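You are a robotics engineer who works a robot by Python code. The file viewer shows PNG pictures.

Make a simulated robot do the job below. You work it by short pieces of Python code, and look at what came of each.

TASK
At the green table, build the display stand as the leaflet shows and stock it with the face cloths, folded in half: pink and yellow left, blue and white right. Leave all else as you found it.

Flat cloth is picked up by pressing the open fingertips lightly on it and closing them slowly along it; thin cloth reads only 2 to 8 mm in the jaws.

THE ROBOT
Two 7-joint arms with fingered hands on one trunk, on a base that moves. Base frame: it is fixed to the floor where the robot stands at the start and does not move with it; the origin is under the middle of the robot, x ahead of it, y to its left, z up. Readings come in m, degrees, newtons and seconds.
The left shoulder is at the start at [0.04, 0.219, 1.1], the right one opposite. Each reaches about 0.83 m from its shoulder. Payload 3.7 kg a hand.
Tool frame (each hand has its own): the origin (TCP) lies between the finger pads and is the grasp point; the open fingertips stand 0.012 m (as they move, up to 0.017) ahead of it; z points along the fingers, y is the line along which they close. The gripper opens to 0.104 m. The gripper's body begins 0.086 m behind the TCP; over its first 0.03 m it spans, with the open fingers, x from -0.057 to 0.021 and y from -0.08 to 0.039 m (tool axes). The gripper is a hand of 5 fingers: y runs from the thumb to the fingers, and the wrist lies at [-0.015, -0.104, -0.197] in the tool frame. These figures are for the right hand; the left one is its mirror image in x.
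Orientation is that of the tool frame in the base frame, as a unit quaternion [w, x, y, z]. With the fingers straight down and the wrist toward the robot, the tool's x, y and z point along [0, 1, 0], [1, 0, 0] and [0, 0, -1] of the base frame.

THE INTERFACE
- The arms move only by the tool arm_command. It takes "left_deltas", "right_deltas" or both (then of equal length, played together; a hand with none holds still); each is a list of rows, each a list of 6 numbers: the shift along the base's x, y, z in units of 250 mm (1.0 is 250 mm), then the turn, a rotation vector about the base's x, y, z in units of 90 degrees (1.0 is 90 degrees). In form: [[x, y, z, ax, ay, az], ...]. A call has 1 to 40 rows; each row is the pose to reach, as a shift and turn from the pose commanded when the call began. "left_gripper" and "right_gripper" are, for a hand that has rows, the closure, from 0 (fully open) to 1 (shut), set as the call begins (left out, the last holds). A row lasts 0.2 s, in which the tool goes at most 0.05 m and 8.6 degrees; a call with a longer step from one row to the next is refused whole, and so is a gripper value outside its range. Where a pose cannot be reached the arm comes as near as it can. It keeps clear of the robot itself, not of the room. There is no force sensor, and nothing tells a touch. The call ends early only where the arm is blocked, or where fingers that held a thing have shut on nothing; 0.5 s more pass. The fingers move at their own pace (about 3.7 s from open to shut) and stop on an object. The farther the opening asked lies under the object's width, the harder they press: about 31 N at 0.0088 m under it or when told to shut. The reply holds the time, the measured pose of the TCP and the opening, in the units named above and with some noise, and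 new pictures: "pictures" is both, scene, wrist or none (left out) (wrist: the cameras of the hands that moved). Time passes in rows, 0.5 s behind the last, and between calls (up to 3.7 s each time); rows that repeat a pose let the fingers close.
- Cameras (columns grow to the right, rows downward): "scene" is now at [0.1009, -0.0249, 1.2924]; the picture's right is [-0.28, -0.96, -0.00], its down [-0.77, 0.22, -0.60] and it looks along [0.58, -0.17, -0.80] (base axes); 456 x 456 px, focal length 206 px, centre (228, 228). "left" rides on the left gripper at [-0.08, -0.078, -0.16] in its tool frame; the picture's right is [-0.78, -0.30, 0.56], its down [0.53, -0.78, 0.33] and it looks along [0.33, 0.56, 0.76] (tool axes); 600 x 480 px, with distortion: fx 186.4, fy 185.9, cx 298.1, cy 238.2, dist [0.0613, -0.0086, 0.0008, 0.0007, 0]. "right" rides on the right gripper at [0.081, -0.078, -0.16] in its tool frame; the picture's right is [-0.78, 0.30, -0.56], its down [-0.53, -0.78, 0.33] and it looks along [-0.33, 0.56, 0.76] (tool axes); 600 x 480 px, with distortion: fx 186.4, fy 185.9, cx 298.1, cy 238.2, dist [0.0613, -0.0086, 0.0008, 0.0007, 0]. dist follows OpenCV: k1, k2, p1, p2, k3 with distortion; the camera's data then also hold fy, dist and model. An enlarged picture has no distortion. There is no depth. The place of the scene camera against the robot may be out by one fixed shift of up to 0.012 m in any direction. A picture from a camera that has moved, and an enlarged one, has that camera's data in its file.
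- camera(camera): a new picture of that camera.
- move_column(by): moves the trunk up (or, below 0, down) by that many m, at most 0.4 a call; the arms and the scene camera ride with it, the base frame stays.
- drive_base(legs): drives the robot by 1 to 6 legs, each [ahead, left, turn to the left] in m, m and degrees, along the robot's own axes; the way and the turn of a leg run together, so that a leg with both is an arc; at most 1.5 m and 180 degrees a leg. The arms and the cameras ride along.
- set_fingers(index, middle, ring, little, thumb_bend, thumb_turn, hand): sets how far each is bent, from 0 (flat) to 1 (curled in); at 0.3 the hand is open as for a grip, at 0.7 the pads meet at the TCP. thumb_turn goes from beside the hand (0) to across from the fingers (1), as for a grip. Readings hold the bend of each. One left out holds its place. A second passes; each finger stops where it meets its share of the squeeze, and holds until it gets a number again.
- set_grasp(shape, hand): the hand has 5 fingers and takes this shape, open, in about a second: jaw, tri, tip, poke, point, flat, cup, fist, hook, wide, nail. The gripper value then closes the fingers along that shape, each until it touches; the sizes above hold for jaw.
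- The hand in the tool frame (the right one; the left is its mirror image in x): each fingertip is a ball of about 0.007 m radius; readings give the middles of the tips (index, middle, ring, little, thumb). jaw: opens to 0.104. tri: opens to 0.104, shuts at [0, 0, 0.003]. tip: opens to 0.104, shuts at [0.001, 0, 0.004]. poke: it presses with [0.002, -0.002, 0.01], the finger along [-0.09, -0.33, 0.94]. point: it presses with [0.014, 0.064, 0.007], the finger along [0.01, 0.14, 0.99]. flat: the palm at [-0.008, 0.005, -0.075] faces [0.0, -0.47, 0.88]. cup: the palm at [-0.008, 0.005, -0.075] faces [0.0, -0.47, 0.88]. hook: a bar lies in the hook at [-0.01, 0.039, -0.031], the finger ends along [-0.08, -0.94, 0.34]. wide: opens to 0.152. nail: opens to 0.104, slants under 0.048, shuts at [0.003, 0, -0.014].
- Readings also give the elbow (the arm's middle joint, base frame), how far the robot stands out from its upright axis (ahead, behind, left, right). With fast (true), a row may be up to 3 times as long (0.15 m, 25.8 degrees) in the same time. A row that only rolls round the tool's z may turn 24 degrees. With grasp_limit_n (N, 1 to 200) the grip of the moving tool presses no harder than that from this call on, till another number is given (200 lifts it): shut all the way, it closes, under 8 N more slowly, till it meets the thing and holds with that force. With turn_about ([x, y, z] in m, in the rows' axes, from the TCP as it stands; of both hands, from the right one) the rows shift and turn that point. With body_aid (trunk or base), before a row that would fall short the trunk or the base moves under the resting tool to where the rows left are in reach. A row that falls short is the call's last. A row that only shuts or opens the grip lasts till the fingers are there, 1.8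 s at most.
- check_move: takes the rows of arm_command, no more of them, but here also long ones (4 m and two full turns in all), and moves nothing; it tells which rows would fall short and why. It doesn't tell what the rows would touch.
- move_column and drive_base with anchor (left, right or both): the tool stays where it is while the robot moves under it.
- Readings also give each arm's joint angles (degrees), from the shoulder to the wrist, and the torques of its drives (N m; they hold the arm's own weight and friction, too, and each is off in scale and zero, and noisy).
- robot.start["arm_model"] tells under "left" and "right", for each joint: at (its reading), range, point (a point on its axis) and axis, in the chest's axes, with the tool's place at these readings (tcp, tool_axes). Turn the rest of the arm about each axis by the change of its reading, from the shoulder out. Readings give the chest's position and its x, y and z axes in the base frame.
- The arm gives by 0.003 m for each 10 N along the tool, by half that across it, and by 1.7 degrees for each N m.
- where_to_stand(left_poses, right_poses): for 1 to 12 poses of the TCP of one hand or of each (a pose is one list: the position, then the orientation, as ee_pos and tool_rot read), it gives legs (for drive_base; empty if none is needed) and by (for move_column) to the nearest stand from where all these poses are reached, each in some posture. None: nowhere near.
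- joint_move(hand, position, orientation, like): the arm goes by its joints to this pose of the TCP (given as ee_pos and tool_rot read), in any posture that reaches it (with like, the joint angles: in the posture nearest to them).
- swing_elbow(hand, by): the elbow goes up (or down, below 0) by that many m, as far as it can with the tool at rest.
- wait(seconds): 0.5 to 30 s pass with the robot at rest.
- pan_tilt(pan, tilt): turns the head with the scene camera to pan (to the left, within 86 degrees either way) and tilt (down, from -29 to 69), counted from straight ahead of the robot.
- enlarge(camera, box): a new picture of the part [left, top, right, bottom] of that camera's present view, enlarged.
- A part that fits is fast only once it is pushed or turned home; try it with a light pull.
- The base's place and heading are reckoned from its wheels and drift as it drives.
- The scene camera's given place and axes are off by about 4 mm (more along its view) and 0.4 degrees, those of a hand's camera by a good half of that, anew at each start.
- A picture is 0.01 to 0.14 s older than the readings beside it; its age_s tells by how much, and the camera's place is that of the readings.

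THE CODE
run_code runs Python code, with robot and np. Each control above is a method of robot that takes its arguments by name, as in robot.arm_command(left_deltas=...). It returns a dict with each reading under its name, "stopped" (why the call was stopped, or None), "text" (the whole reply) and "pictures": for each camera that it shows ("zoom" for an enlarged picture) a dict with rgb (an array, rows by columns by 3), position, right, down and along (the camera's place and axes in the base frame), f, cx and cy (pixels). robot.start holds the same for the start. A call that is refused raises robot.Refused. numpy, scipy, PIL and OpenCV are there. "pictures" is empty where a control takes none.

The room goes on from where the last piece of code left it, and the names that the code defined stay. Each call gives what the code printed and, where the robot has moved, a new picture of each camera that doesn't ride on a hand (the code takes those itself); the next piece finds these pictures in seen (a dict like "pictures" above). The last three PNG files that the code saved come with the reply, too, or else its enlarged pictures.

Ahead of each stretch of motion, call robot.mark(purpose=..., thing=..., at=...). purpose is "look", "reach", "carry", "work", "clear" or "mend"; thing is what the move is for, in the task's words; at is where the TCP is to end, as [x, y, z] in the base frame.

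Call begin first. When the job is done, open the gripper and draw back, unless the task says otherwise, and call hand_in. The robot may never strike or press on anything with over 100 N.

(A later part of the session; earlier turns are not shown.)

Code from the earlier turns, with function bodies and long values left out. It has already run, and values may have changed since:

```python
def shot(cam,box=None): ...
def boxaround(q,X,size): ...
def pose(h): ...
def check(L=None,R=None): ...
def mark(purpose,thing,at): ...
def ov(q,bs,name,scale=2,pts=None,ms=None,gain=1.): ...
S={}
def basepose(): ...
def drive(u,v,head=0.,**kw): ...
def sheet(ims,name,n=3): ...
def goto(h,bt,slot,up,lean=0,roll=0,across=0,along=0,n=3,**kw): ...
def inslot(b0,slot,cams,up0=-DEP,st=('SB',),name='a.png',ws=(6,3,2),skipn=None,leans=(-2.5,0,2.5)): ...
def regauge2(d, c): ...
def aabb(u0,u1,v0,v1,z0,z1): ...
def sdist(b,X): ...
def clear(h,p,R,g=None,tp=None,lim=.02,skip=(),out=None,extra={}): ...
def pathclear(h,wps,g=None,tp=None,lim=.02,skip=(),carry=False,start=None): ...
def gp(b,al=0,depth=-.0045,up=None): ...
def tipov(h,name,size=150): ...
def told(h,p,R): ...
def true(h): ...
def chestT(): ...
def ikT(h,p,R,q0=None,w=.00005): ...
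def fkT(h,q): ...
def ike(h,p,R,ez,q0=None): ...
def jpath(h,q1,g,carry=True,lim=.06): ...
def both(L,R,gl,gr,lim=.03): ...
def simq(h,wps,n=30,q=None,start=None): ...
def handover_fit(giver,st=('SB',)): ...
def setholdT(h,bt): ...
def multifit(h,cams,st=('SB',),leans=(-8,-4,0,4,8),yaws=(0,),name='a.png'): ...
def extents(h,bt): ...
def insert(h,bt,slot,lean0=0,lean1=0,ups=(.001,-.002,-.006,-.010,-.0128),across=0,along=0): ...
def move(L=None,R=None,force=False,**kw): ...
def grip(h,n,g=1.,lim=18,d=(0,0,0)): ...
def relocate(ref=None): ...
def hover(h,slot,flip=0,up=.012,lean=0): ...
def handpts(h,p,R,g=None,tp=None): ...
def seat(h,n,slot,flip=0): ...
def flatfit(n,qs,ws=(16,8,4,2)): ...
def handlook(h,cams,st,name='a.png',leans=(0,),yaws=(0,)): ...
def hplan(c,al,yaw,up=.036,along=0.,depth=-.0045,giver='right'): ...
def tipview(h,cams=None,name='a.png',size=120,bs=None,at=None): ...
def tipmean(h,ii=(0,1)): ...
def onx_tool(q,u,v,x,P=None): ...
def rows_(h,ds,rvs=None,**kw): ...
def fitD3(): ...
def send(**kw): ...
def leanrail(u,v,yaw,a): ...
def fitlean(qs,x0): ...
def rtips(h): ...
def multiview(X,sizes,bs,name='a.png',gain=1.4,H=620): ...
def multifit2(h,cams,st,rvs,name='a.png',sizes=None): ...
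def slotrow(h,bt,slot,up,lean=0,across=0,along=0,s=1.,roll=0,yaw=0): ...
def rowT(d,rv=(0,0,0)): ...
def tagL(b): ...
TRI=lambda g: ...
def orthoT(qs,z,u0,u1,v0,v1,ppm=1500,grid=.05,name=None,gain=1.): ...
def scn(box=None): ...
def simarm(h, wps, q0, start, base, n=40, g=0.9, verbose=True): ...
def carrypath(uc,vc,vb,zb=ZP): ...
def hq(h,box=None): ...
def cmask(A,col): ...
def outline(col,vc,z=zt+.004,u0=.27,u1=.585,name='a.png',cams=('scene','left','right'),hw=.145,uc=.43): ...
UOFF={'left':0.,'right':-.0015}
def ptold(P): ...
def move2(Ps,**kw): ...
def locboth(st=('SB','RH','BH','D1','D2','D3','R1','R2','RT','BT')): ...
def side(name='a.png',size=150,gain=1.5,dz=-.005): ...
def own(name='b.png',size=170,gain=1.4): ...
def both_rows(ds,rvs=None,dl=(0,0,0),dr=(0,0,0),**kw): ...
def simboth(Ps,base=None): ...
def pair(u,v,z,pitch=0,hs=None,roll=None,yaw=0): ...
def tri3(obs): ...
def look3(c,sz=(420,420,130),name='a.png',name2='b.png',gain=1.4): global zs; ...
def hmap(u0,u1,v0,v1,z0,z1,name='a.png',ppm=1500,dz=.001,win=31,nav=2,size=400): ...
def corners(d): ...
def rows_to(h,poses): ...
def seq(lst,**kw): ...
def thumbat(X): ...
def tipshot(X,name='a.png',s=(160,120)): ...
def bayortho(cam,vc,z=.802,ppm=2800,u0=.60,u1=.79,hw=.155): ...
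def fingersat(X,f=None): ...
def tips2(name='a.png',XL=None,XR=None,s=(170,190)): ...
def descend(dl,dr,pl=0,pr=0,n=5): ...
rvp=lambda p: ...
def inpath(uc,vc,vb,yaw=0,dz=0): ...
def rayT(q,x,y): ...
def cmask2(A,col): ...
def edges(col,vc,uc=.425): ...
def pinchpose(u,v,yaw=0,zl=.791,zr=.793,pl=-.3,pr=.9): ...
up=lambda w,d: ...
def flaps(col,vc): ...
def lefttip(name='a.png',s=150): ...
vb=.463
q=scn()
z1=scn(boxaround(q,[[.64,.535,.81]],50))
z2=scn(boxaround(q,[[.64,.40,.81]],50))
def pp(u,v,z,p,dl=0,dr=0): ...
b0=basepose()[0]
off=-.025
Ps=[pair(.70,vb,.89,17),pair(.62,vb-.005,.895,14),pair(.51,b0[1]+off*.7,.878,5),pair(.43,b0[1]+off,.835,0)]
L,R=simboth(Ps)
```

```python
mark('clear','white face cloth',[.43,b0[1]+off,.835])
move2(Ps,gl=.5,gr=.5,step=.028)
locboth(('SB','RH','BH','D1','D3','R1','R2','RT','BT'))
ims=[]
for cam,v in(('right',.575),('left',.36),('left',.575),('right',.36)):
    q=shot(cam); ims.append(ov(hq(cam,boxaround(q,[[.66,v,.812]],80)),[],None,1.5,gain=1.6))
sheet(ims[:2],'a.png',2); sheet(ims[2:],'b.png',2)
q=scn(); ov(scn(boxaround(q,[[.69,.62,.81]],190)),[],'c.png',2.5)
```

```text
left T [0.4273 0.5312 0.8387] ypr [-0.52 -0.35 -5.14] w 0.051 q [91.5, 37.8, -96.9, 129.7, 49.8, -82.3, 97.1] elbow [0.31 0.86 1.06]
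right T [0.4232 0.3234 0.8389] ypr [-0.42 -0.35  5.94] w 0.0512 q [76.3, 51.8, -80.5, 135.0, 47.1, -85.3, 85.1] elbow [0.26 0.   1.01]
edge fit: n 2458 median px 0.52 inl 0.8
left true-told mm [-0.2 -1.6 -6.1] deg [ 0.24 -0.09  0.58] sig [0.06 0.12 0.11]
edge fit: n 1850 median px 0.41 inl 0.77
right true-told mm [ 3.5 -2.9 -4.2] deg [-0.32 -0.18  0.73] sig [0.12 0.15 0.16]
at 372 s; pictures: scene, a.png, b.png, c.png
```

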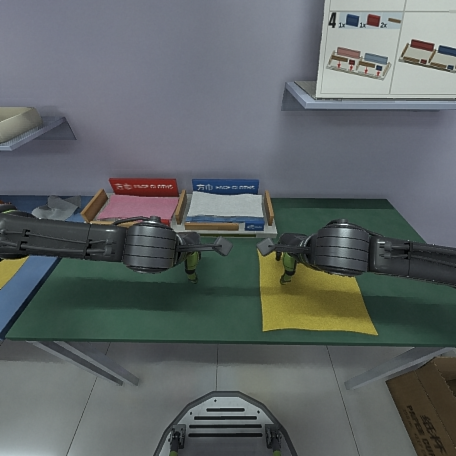

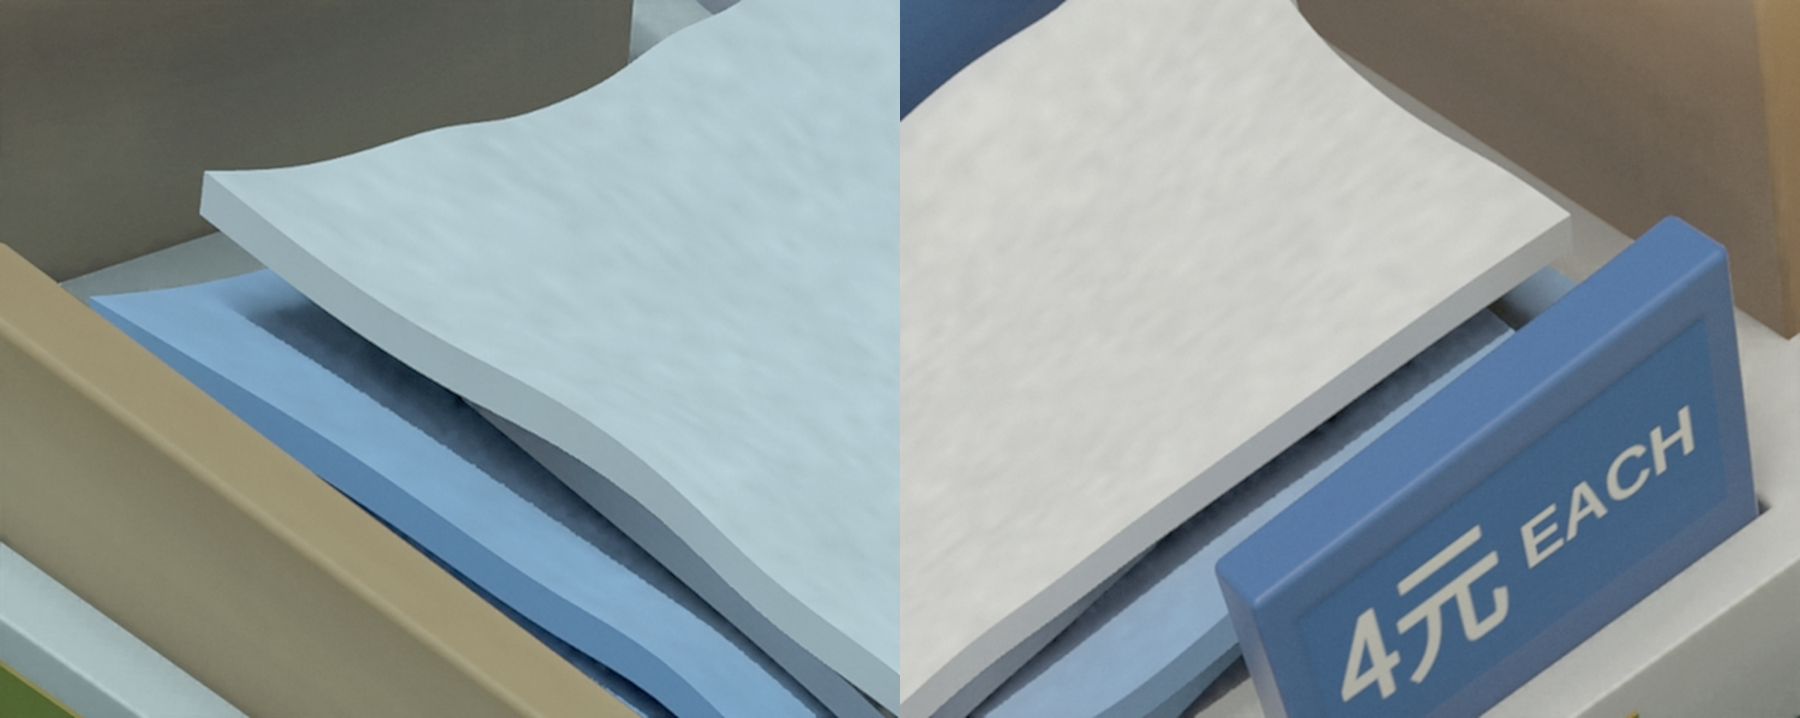

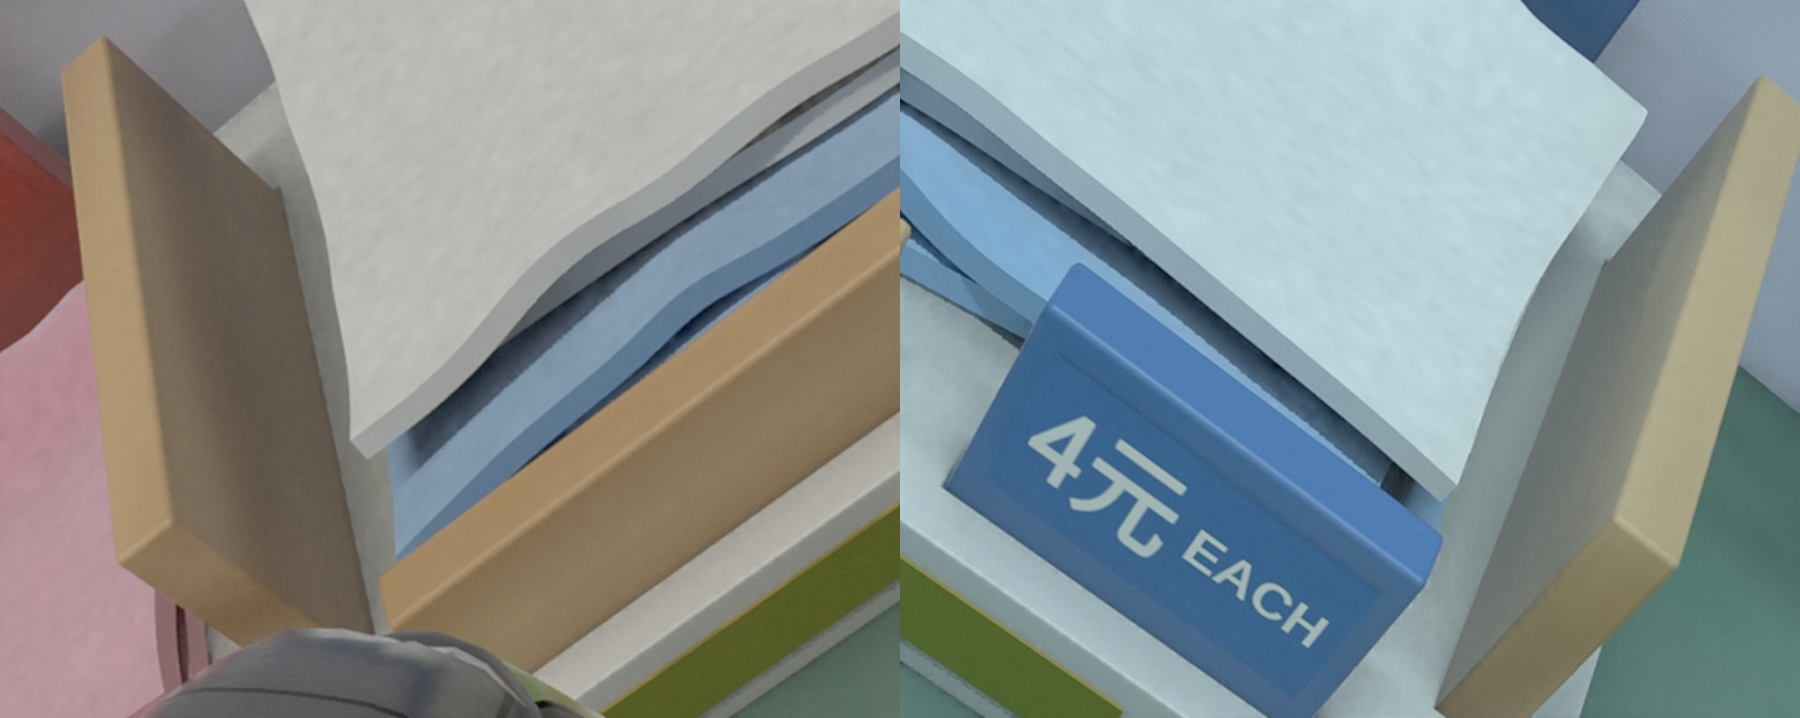

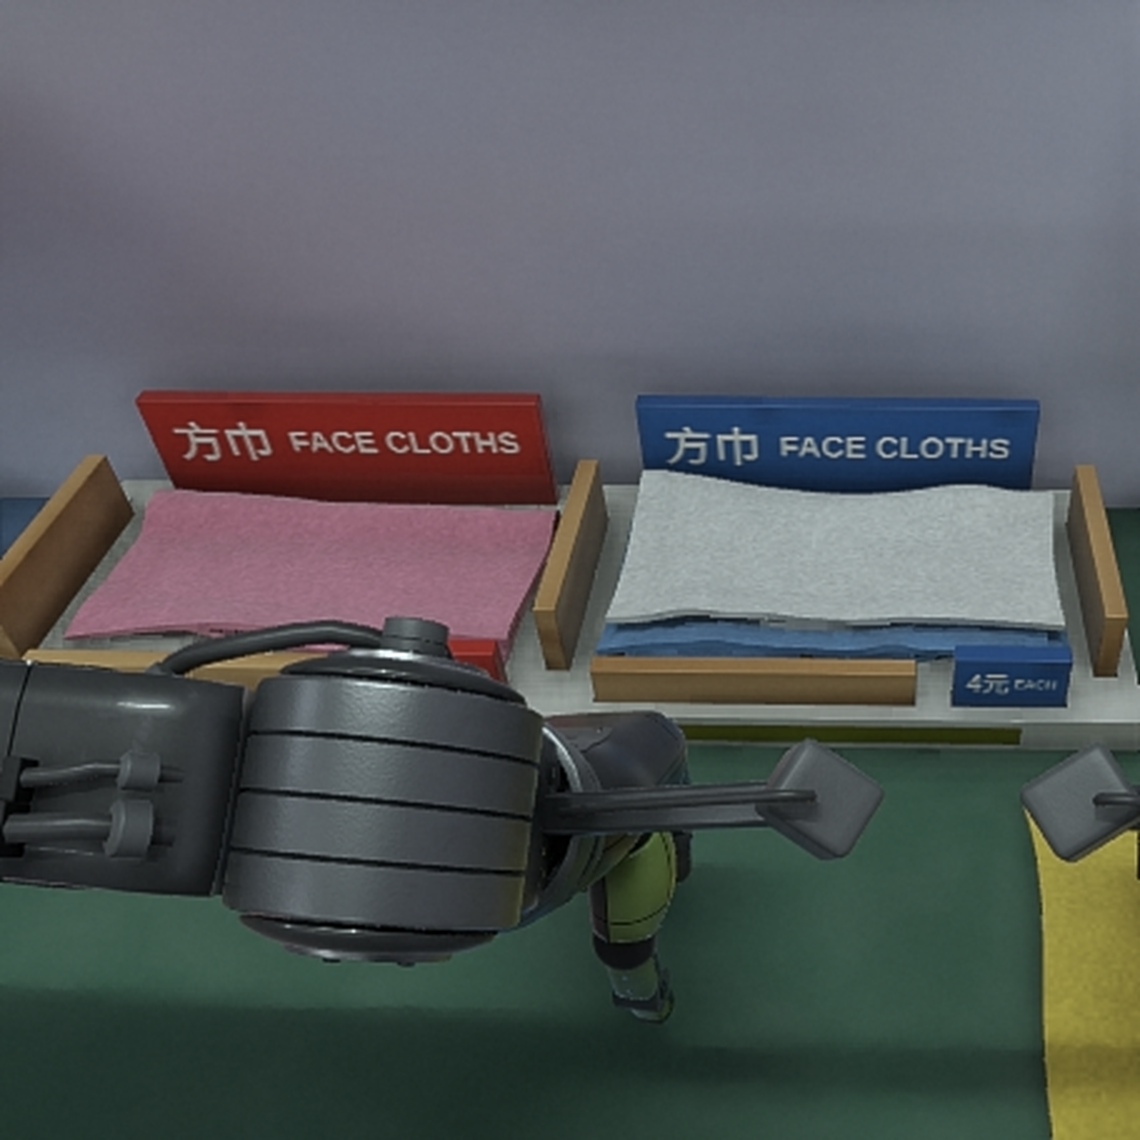

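```python
mark('reach','yellow face cloth',[.43,.239,.835])
r=drive(.016,.268); print(r['stopped']); relocate()
locboth(('SB','RH','BH','D1','D3','R1','R2','RT','BT'))
E0=edges('yellow',.239); print(E0, true('left')[0],true('right')[0])
outline('yellow',.24,cams=('left','right'))
```

```text
base (array([0.0123, 0.2753]), np.float64(0.14922893111707225))
None
edge fit: n 558 median px 0.23 inl 0.96
scene true-told mm [  2.6 -11.7  -0.8] deg [-0.14 -0.02  0.42] sig [0.68 0.75 1.6 ]
drift [ 1.3 -3.8  0.   0.   0.   0.9] base (array([0.0136, 0.2713]), np.float64(0.20081384014732961))
edge fit: n 1095 median px 0.39 inl 0.86
left true-told mm [ 0.1 -0.2 -6.1] deg [ 0.12 -0.03  0.41] sig [0.19 0.1  0.27]
edge fit: n 1583 median px 0.41 inl 0.85
right true-told mm [ 4.1 -2.1 -5.4] deg [-0.3  -0.08  0.65] sig [0.14 0.13 0.18]
{'left': array([0.304 , 0.5567]), 'right': array([0.2987, 0.5513])} [0.4309 0.3391 0.8328] [0.4291 0.1293 0.8338]
left u edges L..R [(0.3017, 0.559), (0.3037, 0.5603), (0.301, 0.5637), (0.3017, 0.5583), (0.3577, 0.5543)] v edges [(0.1163, 0.3703), (0.1063, 0.3683), (0.107, 0.3637)]
right u edges L..R [(0.379, 0.5543), (0.3203, 0.557), (0.3023, 0.5603), (0.3023, 0.555), (0.2963, 0.551)] v edges [(0.1143, 0.345), (0.1083, 0.3677), (0.1097, 0.3623)]
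at 374 s; pictures: scene, a.png
```

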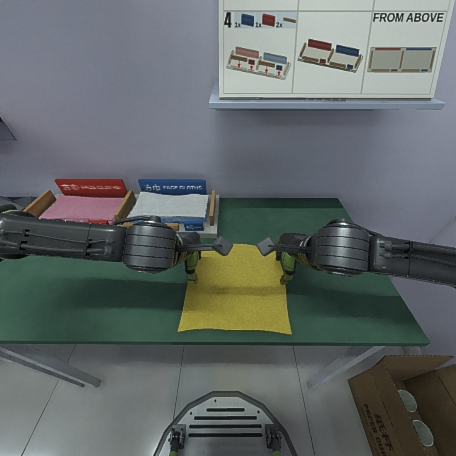

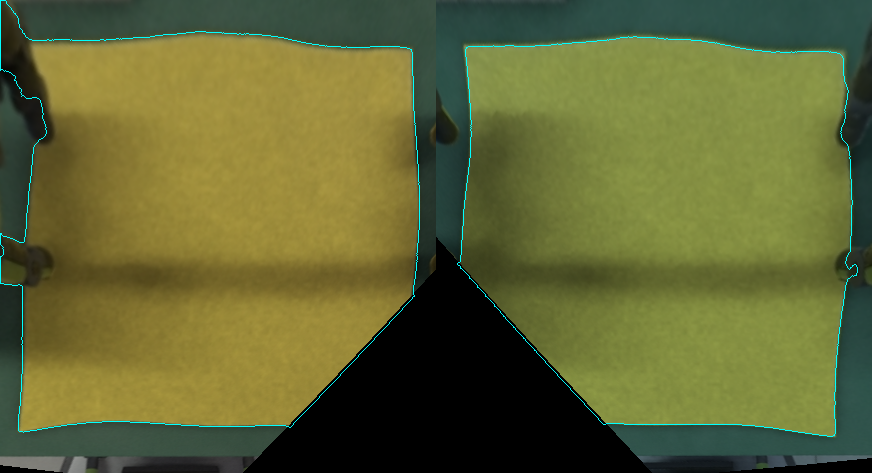

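```python
W=pinchpose(.4195,.239,yaw=-1.5,zl=.7915,zr=.7935,pl=-.1,pr=.9)
mark('reach','yellow face cloth',[.4195,.239,.786])
move(L=[up(W['left'],.012),W['left']],R=[up(W['right'],.012),W['right']],step=.009,nmin=6)
for h in W: print(h,'short',((pose(h)[0]-W[h][0])*1e3).round(1),rtips(h)[[0,4]].round(4).tolist(),(np.array(S[h+'_fingertips'])[[0,4]]*1e3).round(1).tolist())
E0=edges('yellow',.239); flaps('yellow',.239)
side('b.png',140)
```

```text
left T [0.4222 0.3448 0.7931] ypr [-1.85  0.1  -5.  ] w 0.0509 q [85.3, 38.6, -100.8, 130.1, 40.3, -80.1, 98.6] elbow [0.31 0.67 1.03]
right T [0.4109 0.1372 0.7957] ypr [-2.2   0.8   4.91] w 0.0515 q [69.8, 50.1, -85.0, 136.4, 35.8, -86.2, 89.9] elbow [ 0.26 -0.18  0.99]
left short [0.1 0.7 1.6] [[0.4548, 0.3444, 0.7827], [0.388, 0.3444, 0.7838]] [[0.9, 32.4, 4.3], [-0.8, -34.4, 3.2]]
right short [-0.3  1.1  2.2] [[0.4498, 0.1341, 0.7847], [0.3829, 0.1359, 0.785]] [[-0.6, 32.3, 4.1], [-0.5, -34.6, 2.8]]
left edges moved [0. 0.] [[0.4548, 0.3444, 0.7827], [0.388, 0.3444, 0.7838]] near flap 0.084 far flap 0.1029
right edges moved [0. 0.] [[0.4498, 0.1341, 0.7847], [0.3829, 0.1359, 0.785]] near flap 0.0839 far flap 0.1032
at 376 s; pictures: scene, b.png
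```

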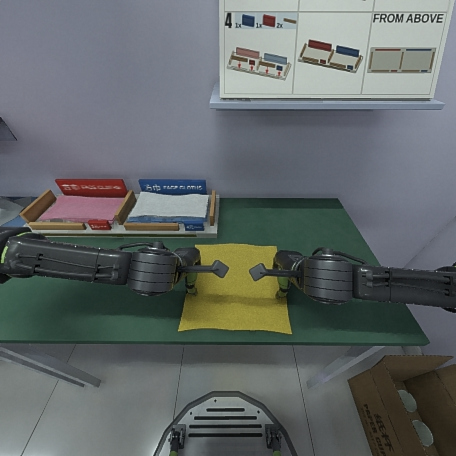

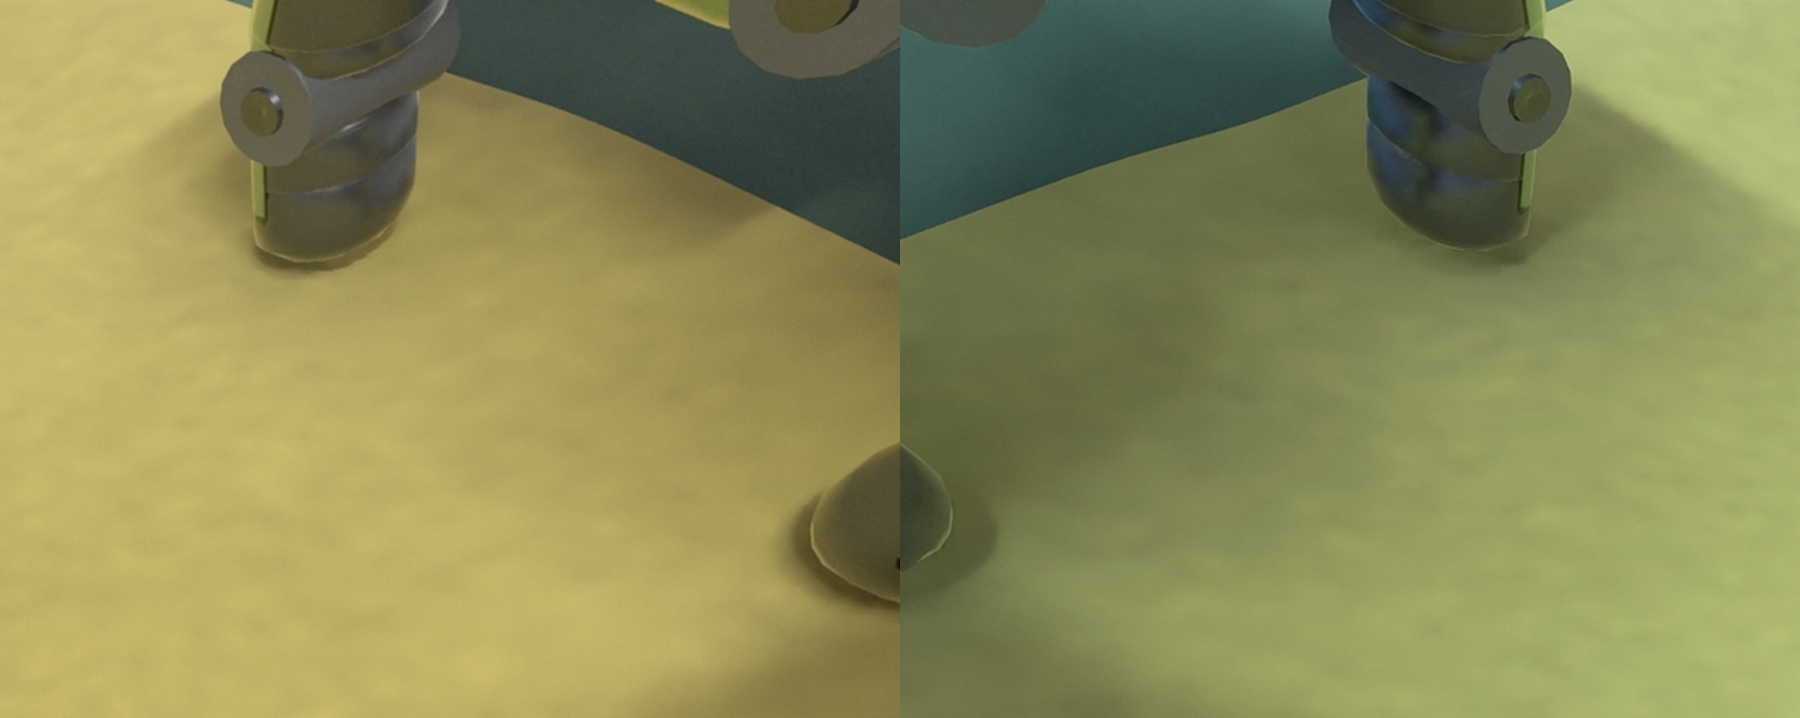

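```python
send(left_deltas=[rowT((0,0,-.0007),rvp(-.4))]*9,right_deltas=[rowT((0,0,-.0002))]*9,left_gripper=1,right_gripper=1,grasp_limit_n=17)
flaps('yellow',.239)
for h in('left','right'): print(np.array(S[h+'_fingertips'])[[0,4]].round(4).tolist())
side('b.png',170)
```

```text
left T [0.4221 0.3448 0.7916] ypr [-1.77 -0.38 -5.08] w 0.0134 q [85.2, 38.7, -100.7, 129.8, 40.8, -79.8, 98.3] elbow [0.31 0.67 1.03]
right T [0.4107 0.137  0.7949] ypr [-2.2   0.64  4.88] w 0.0152 q [69.8, 50.0, -85.0, 136.3, 35.8, -86.3, 89.9] elbow [ 0.26 -0.18  0.99]
left edges moved [ 21.  -18.3] [[0.4259, 0.3421, 0.7844], [0.4082, 0.3436, 0.7848]] near flap 0.0832 far flap 0.1134
right edges moved [  9.7 -32.7] [[0.4147, 0.1374, 0.7876], [0.3963, 0.1375, 0.7855]] near flap 0.0877 far flap 0.1056
[[-0.0023, 0.0037, 0.0013], [-0.0013, -0.0141, 0.0009]]
[[0.0024, -0.0027, 0.0001], [0.0018, -0.0211, 0.0019]]
at 378 s; pictures: scene, b.png
```

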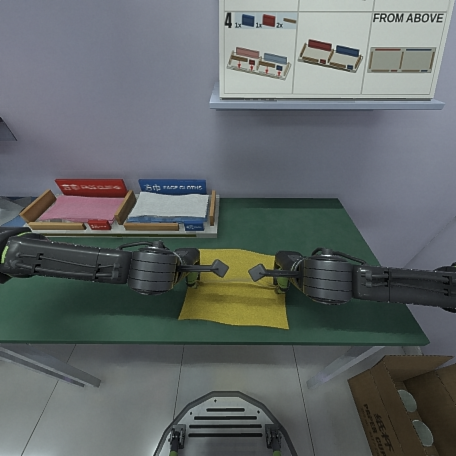

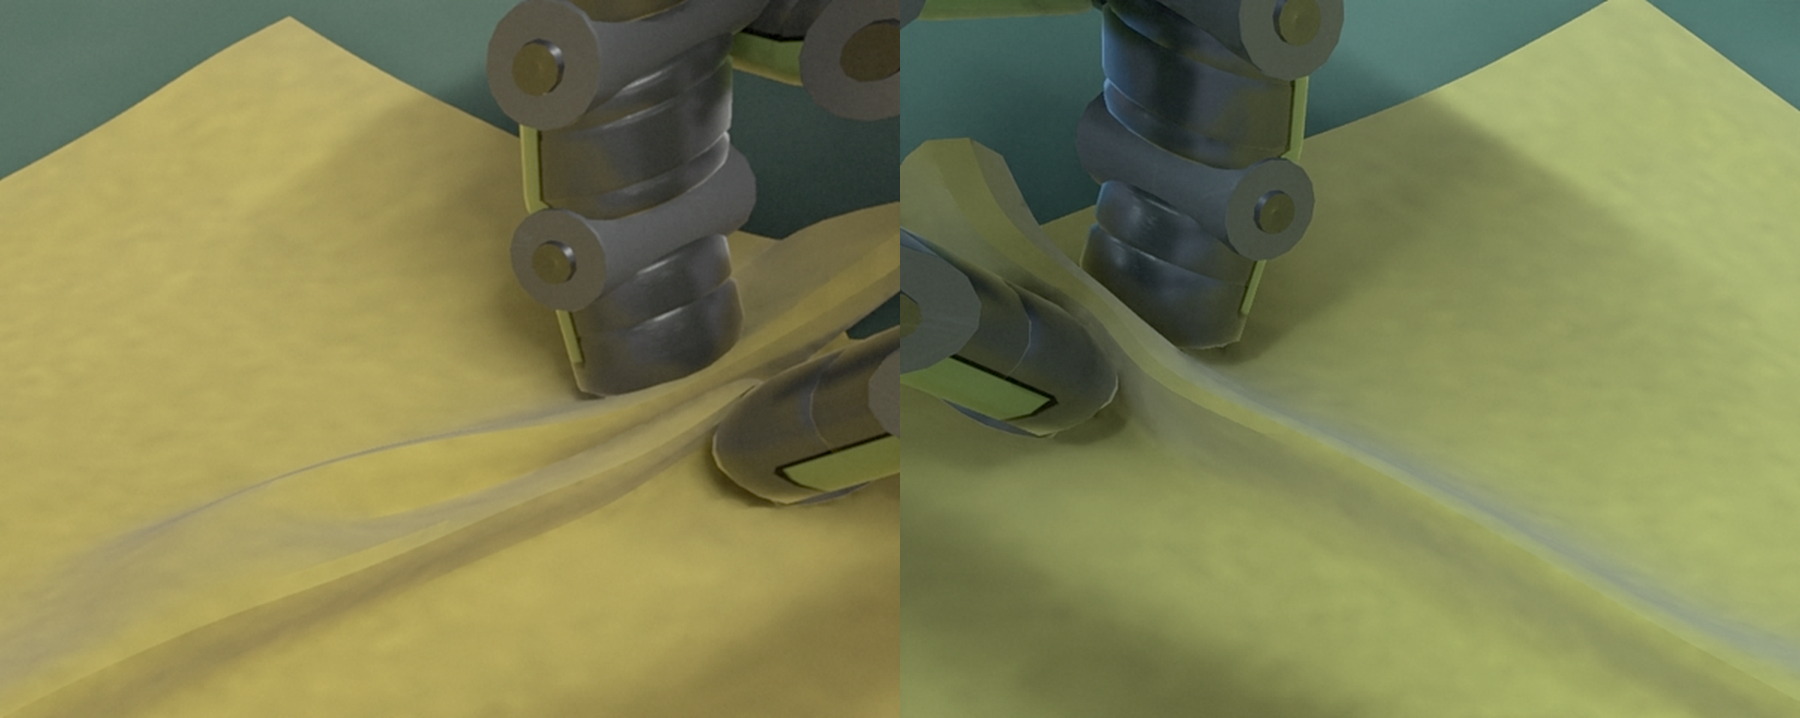

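```python
mark('work','yellow face cloth',[.42,.239,.82])
both_rows([(0,0,z) for z in (.001,.002,.0035,.006,.011,.019,.028,.036)])
side('a.png',200)
```

```text
left T [0.4221 0.3452 0.8268] ypr [-1.87 -0.38 -5.08] w 0.0045 q [89.9, 39.2, -98.0, 131.4, 47.4, -81.5, 97.1] elbow [0.31 0.67 1.06]
right T [0.4108 0.1366 0.8292] ypr [-2.21  0.9   4.84] w 0.0 q [73.6, 50.0, -81.1, 138.0, 42.3, -89.7, 88.9] elbow [ 0.27 -0.18  1.  ]
left short [-0.   0.4 -0.8] w 0.0045 [[-1.8, 2.1, 3.0], [7.8, -3.0, -59.0], [-0.4, -14.0, 3.3]]
right short [ 0.1 -0.4 -1.7] w 0.0 [[2.5, -5.0, 1.6], [-9.0, -2.1, -58.7], [0.8, -20.6, 3.6]]
at 381 s; pictures: scene, a.png
```

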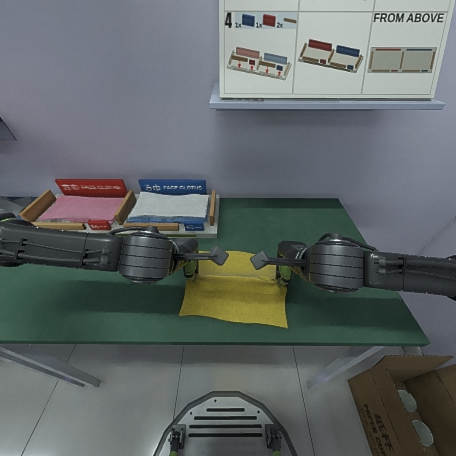

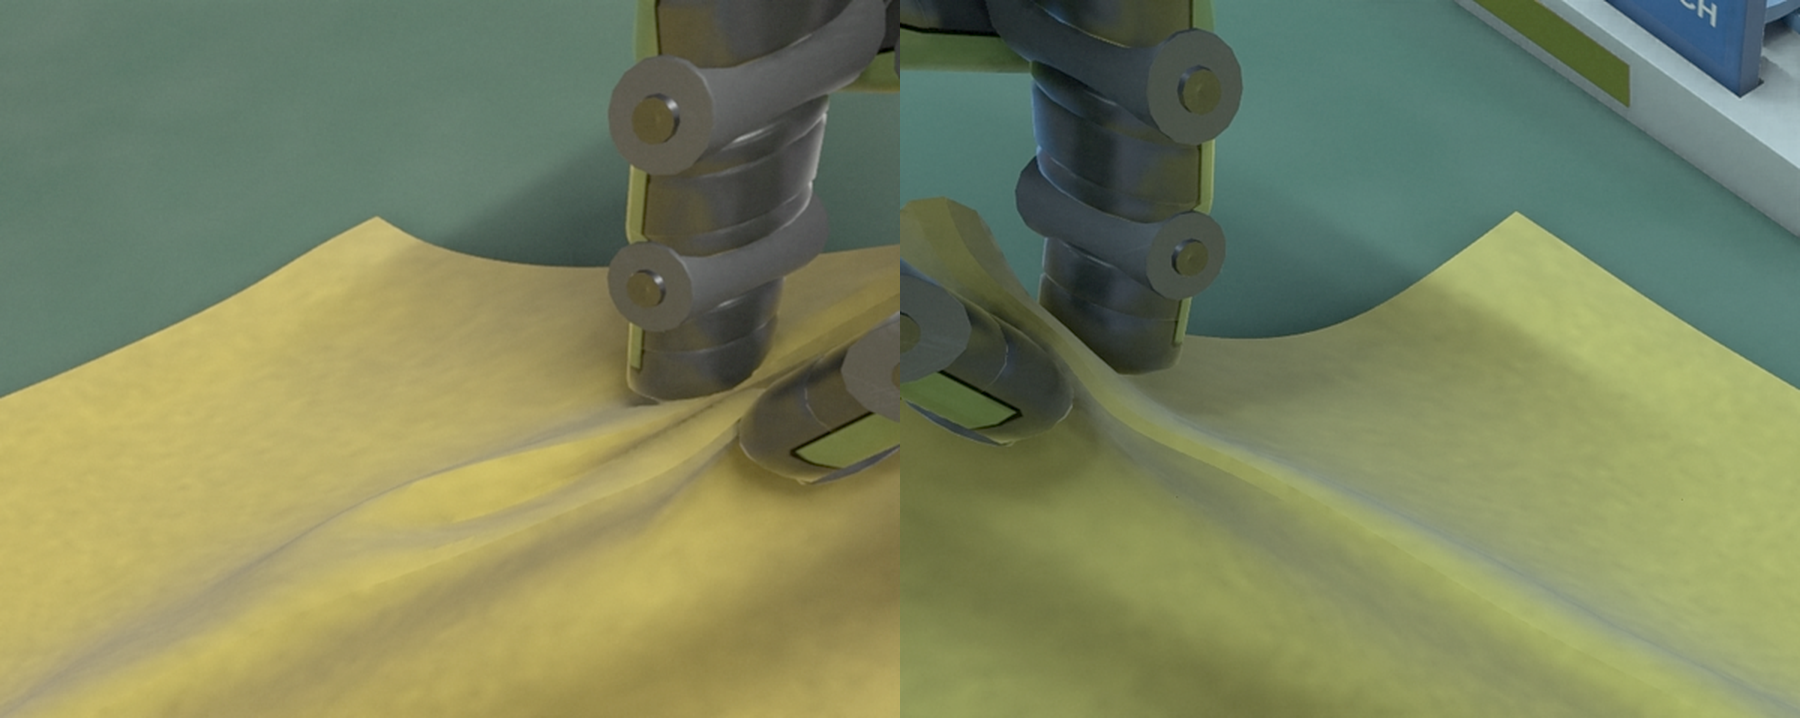

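```python
UOFF['right']=.005; b0=basepose()[0]
Ps=[pair(.424,.24,.875,2,yaw=-1.2),pair(.452,.255,.929,7,yaw=-.6),pair(.50,b0[1]+.003,.94,13)]
mark('carry','yellow face cloth',[.50,.765,.94])
move2(Ps,step=.02)
side('a.png',480,dz=-.05)
```

```text
left T [0.4998 0.3799 0.9454] ypr [-0.4  12.63 -5.12] w 0.0045 q [100.9, 45.3, -90.7, 125.9, 51.4, -79.2, 85.8] elbow [0.29 0.7  1.1 ]
right T [0.5012 0.1722 0.9453] ypr [-0.63 12.96  5.52] w 0.0 q [86.9, 40.9, -75.3, 125.0, 46.3, -89.5, 81.3] elbow [ 0.31 -0.14  1.05]
at 383 s; pictures: scene, a.png
```

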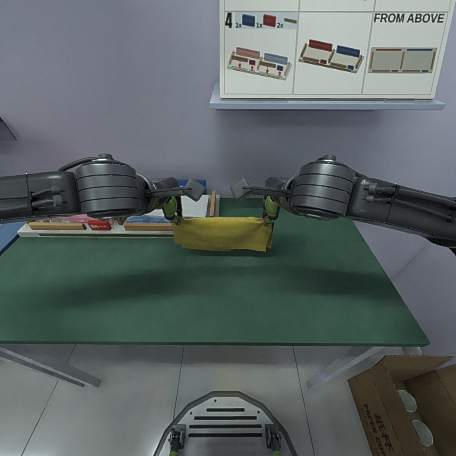

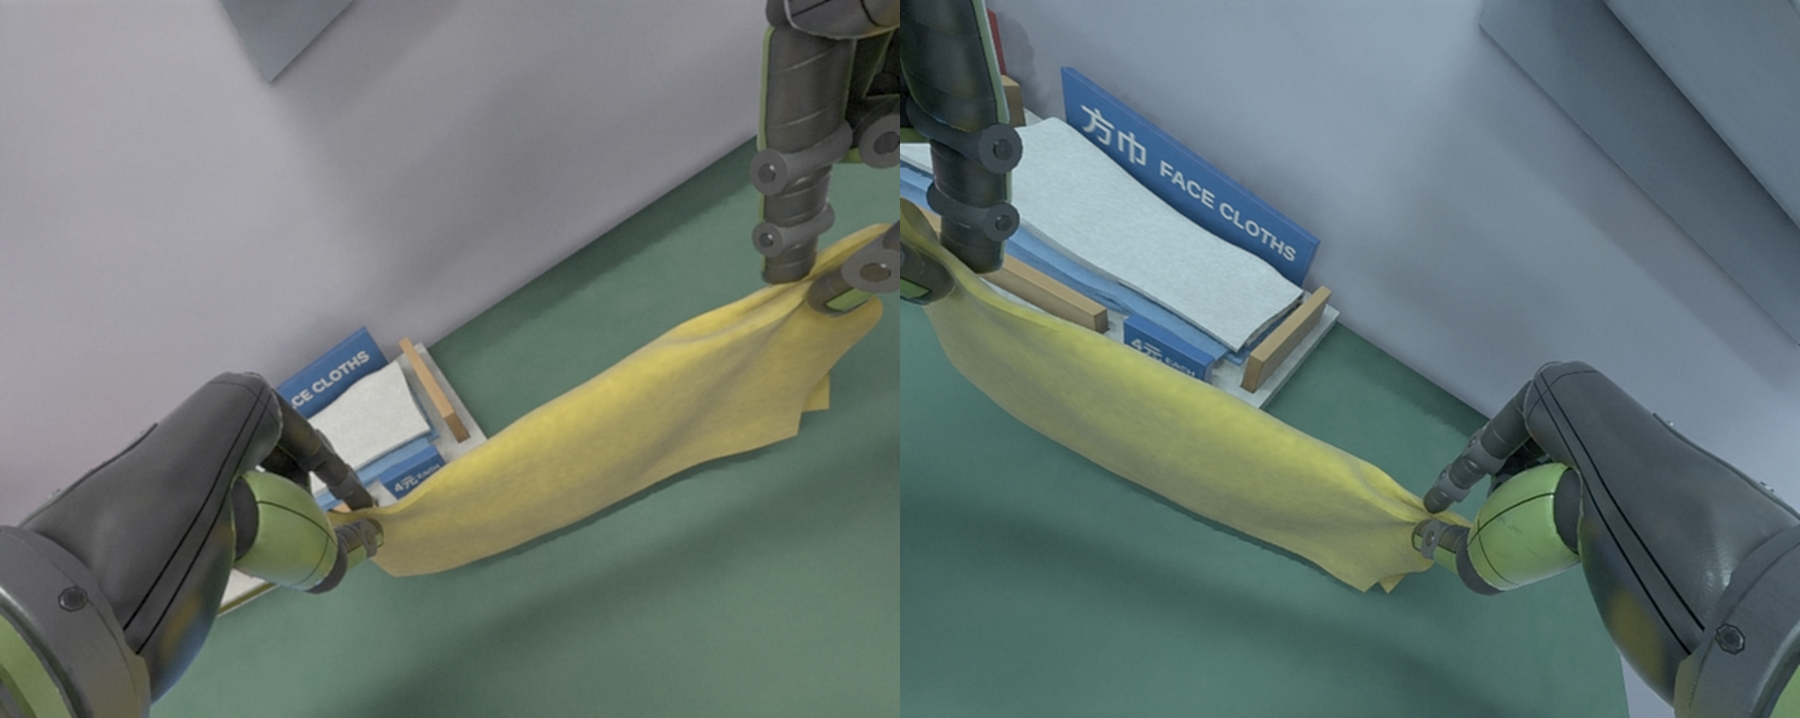

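```python
q=shot('right'); z1=hq('right',boxaround(q,[[.69,.335,.812]],80)); q=scn(); z2=scn(boxaround(q,[[.50,.275,.88]],150))
sheet([ov(z1,[],None,1.5,gain=1.5),ov(z2,[],None,1.6,gain=1.3)],'a.png',2)
side('b.png',480,dz=-.05)
```

```text
at 388 s; pictures: a.png, b.png
```

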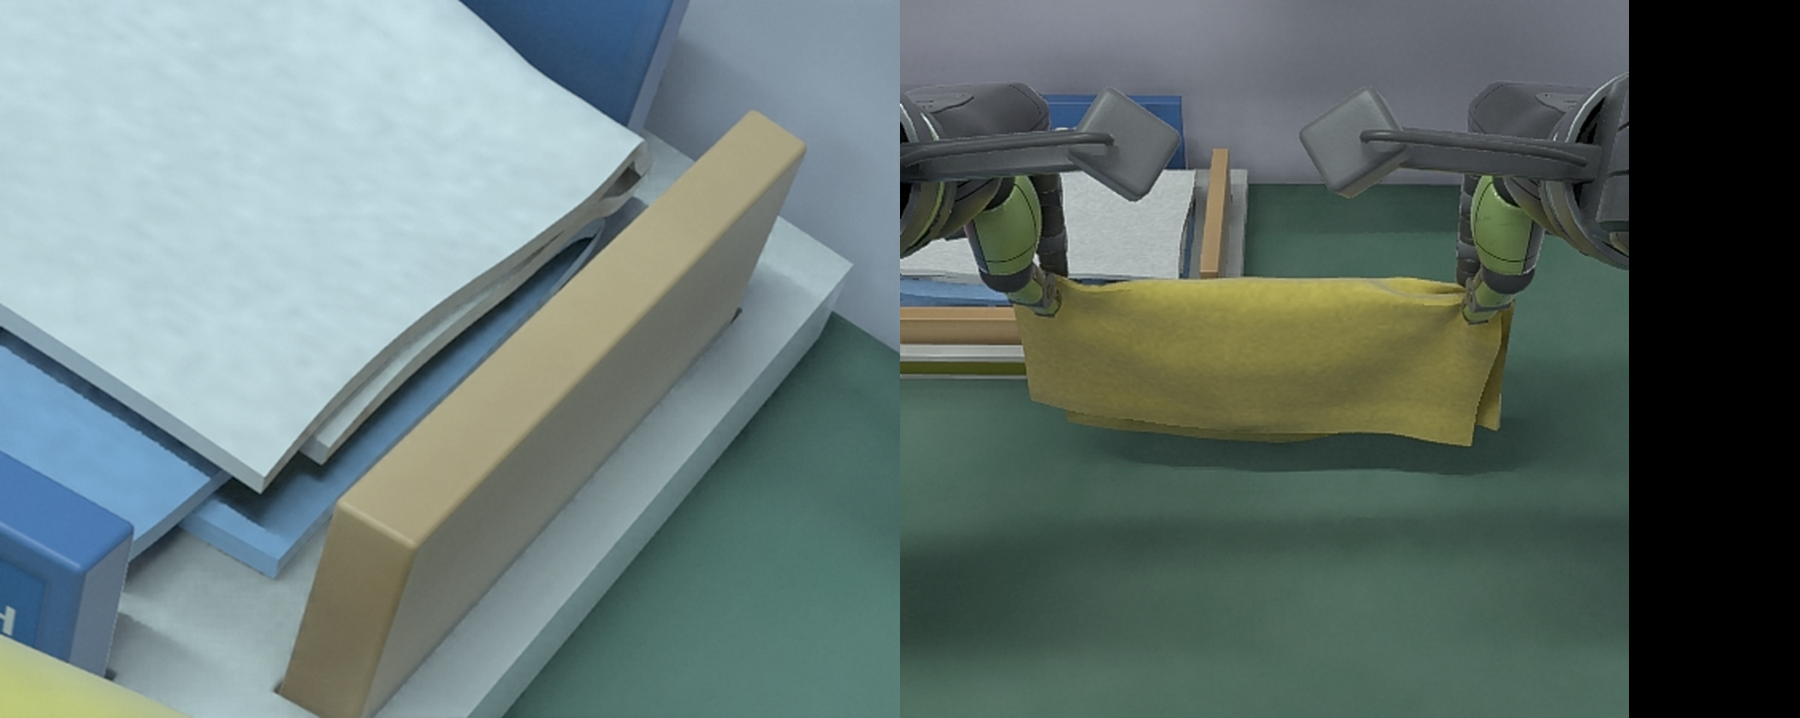

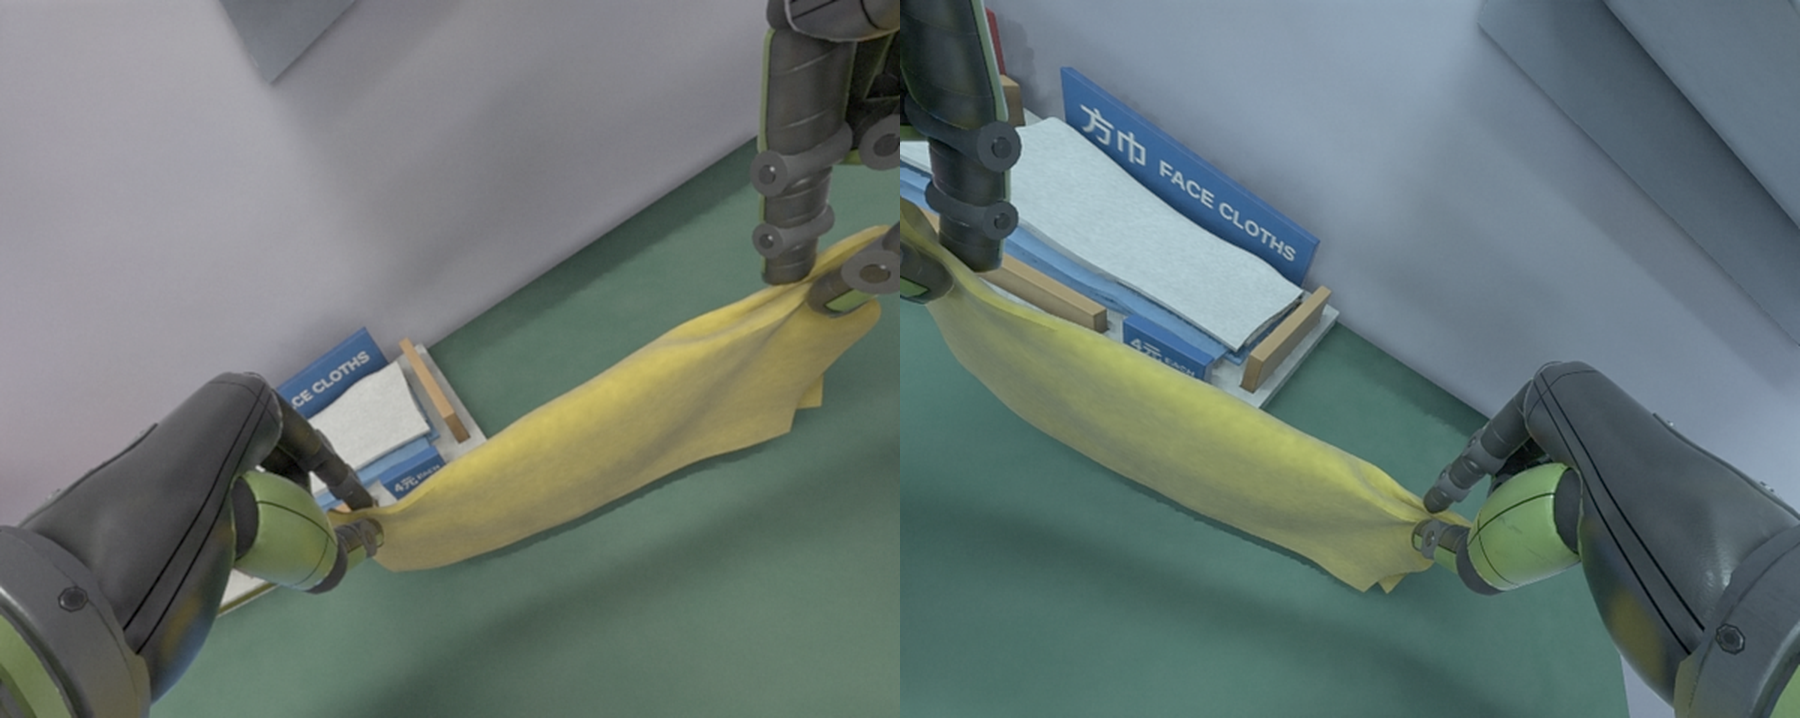

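```python
r=drive(.016,.765); print(r['stopped']); relocate()
locboth(('SB','BH','D2','D3','R2'))
c=(true('left')[0]+true('right')[0])/2; print(c)
look3([.52,c[1],.87],(480,480,190))
```

```text
base (array([0.0132, 0.7629]), np.float64(-0.4991861598526697))
None
edge fit: n 312 median px 0.23 inl 0.96
scene true-told mm [-3.2 -6.2 -0.7] deg [-0.11  0.    0.82] sig [0.92 3.61 1.92]
drift [-4.5  1.6  0.   0.   0.   7.8] base (array([0.0086, 0.7635]), np.float64(-0.04959132828782131))
edge fit: n 920 median px 0.24 inl 0.9
left true-told mm [-1.8  4.5 -3.8] deg [ 0.39 -0.26  0.77] sig [0.21 0.3  0.27]
edge fit: n 454 median px 0.25 inl 0.91
right true-told mm [ 3.4  4.9 -2.2] deg [-0.49 -0.15  0.54] sig [0.31 0.39 0.27]
[0.5    0.7731 0.9424]
at 395 s; pictures: scene, a.png, b.png
```

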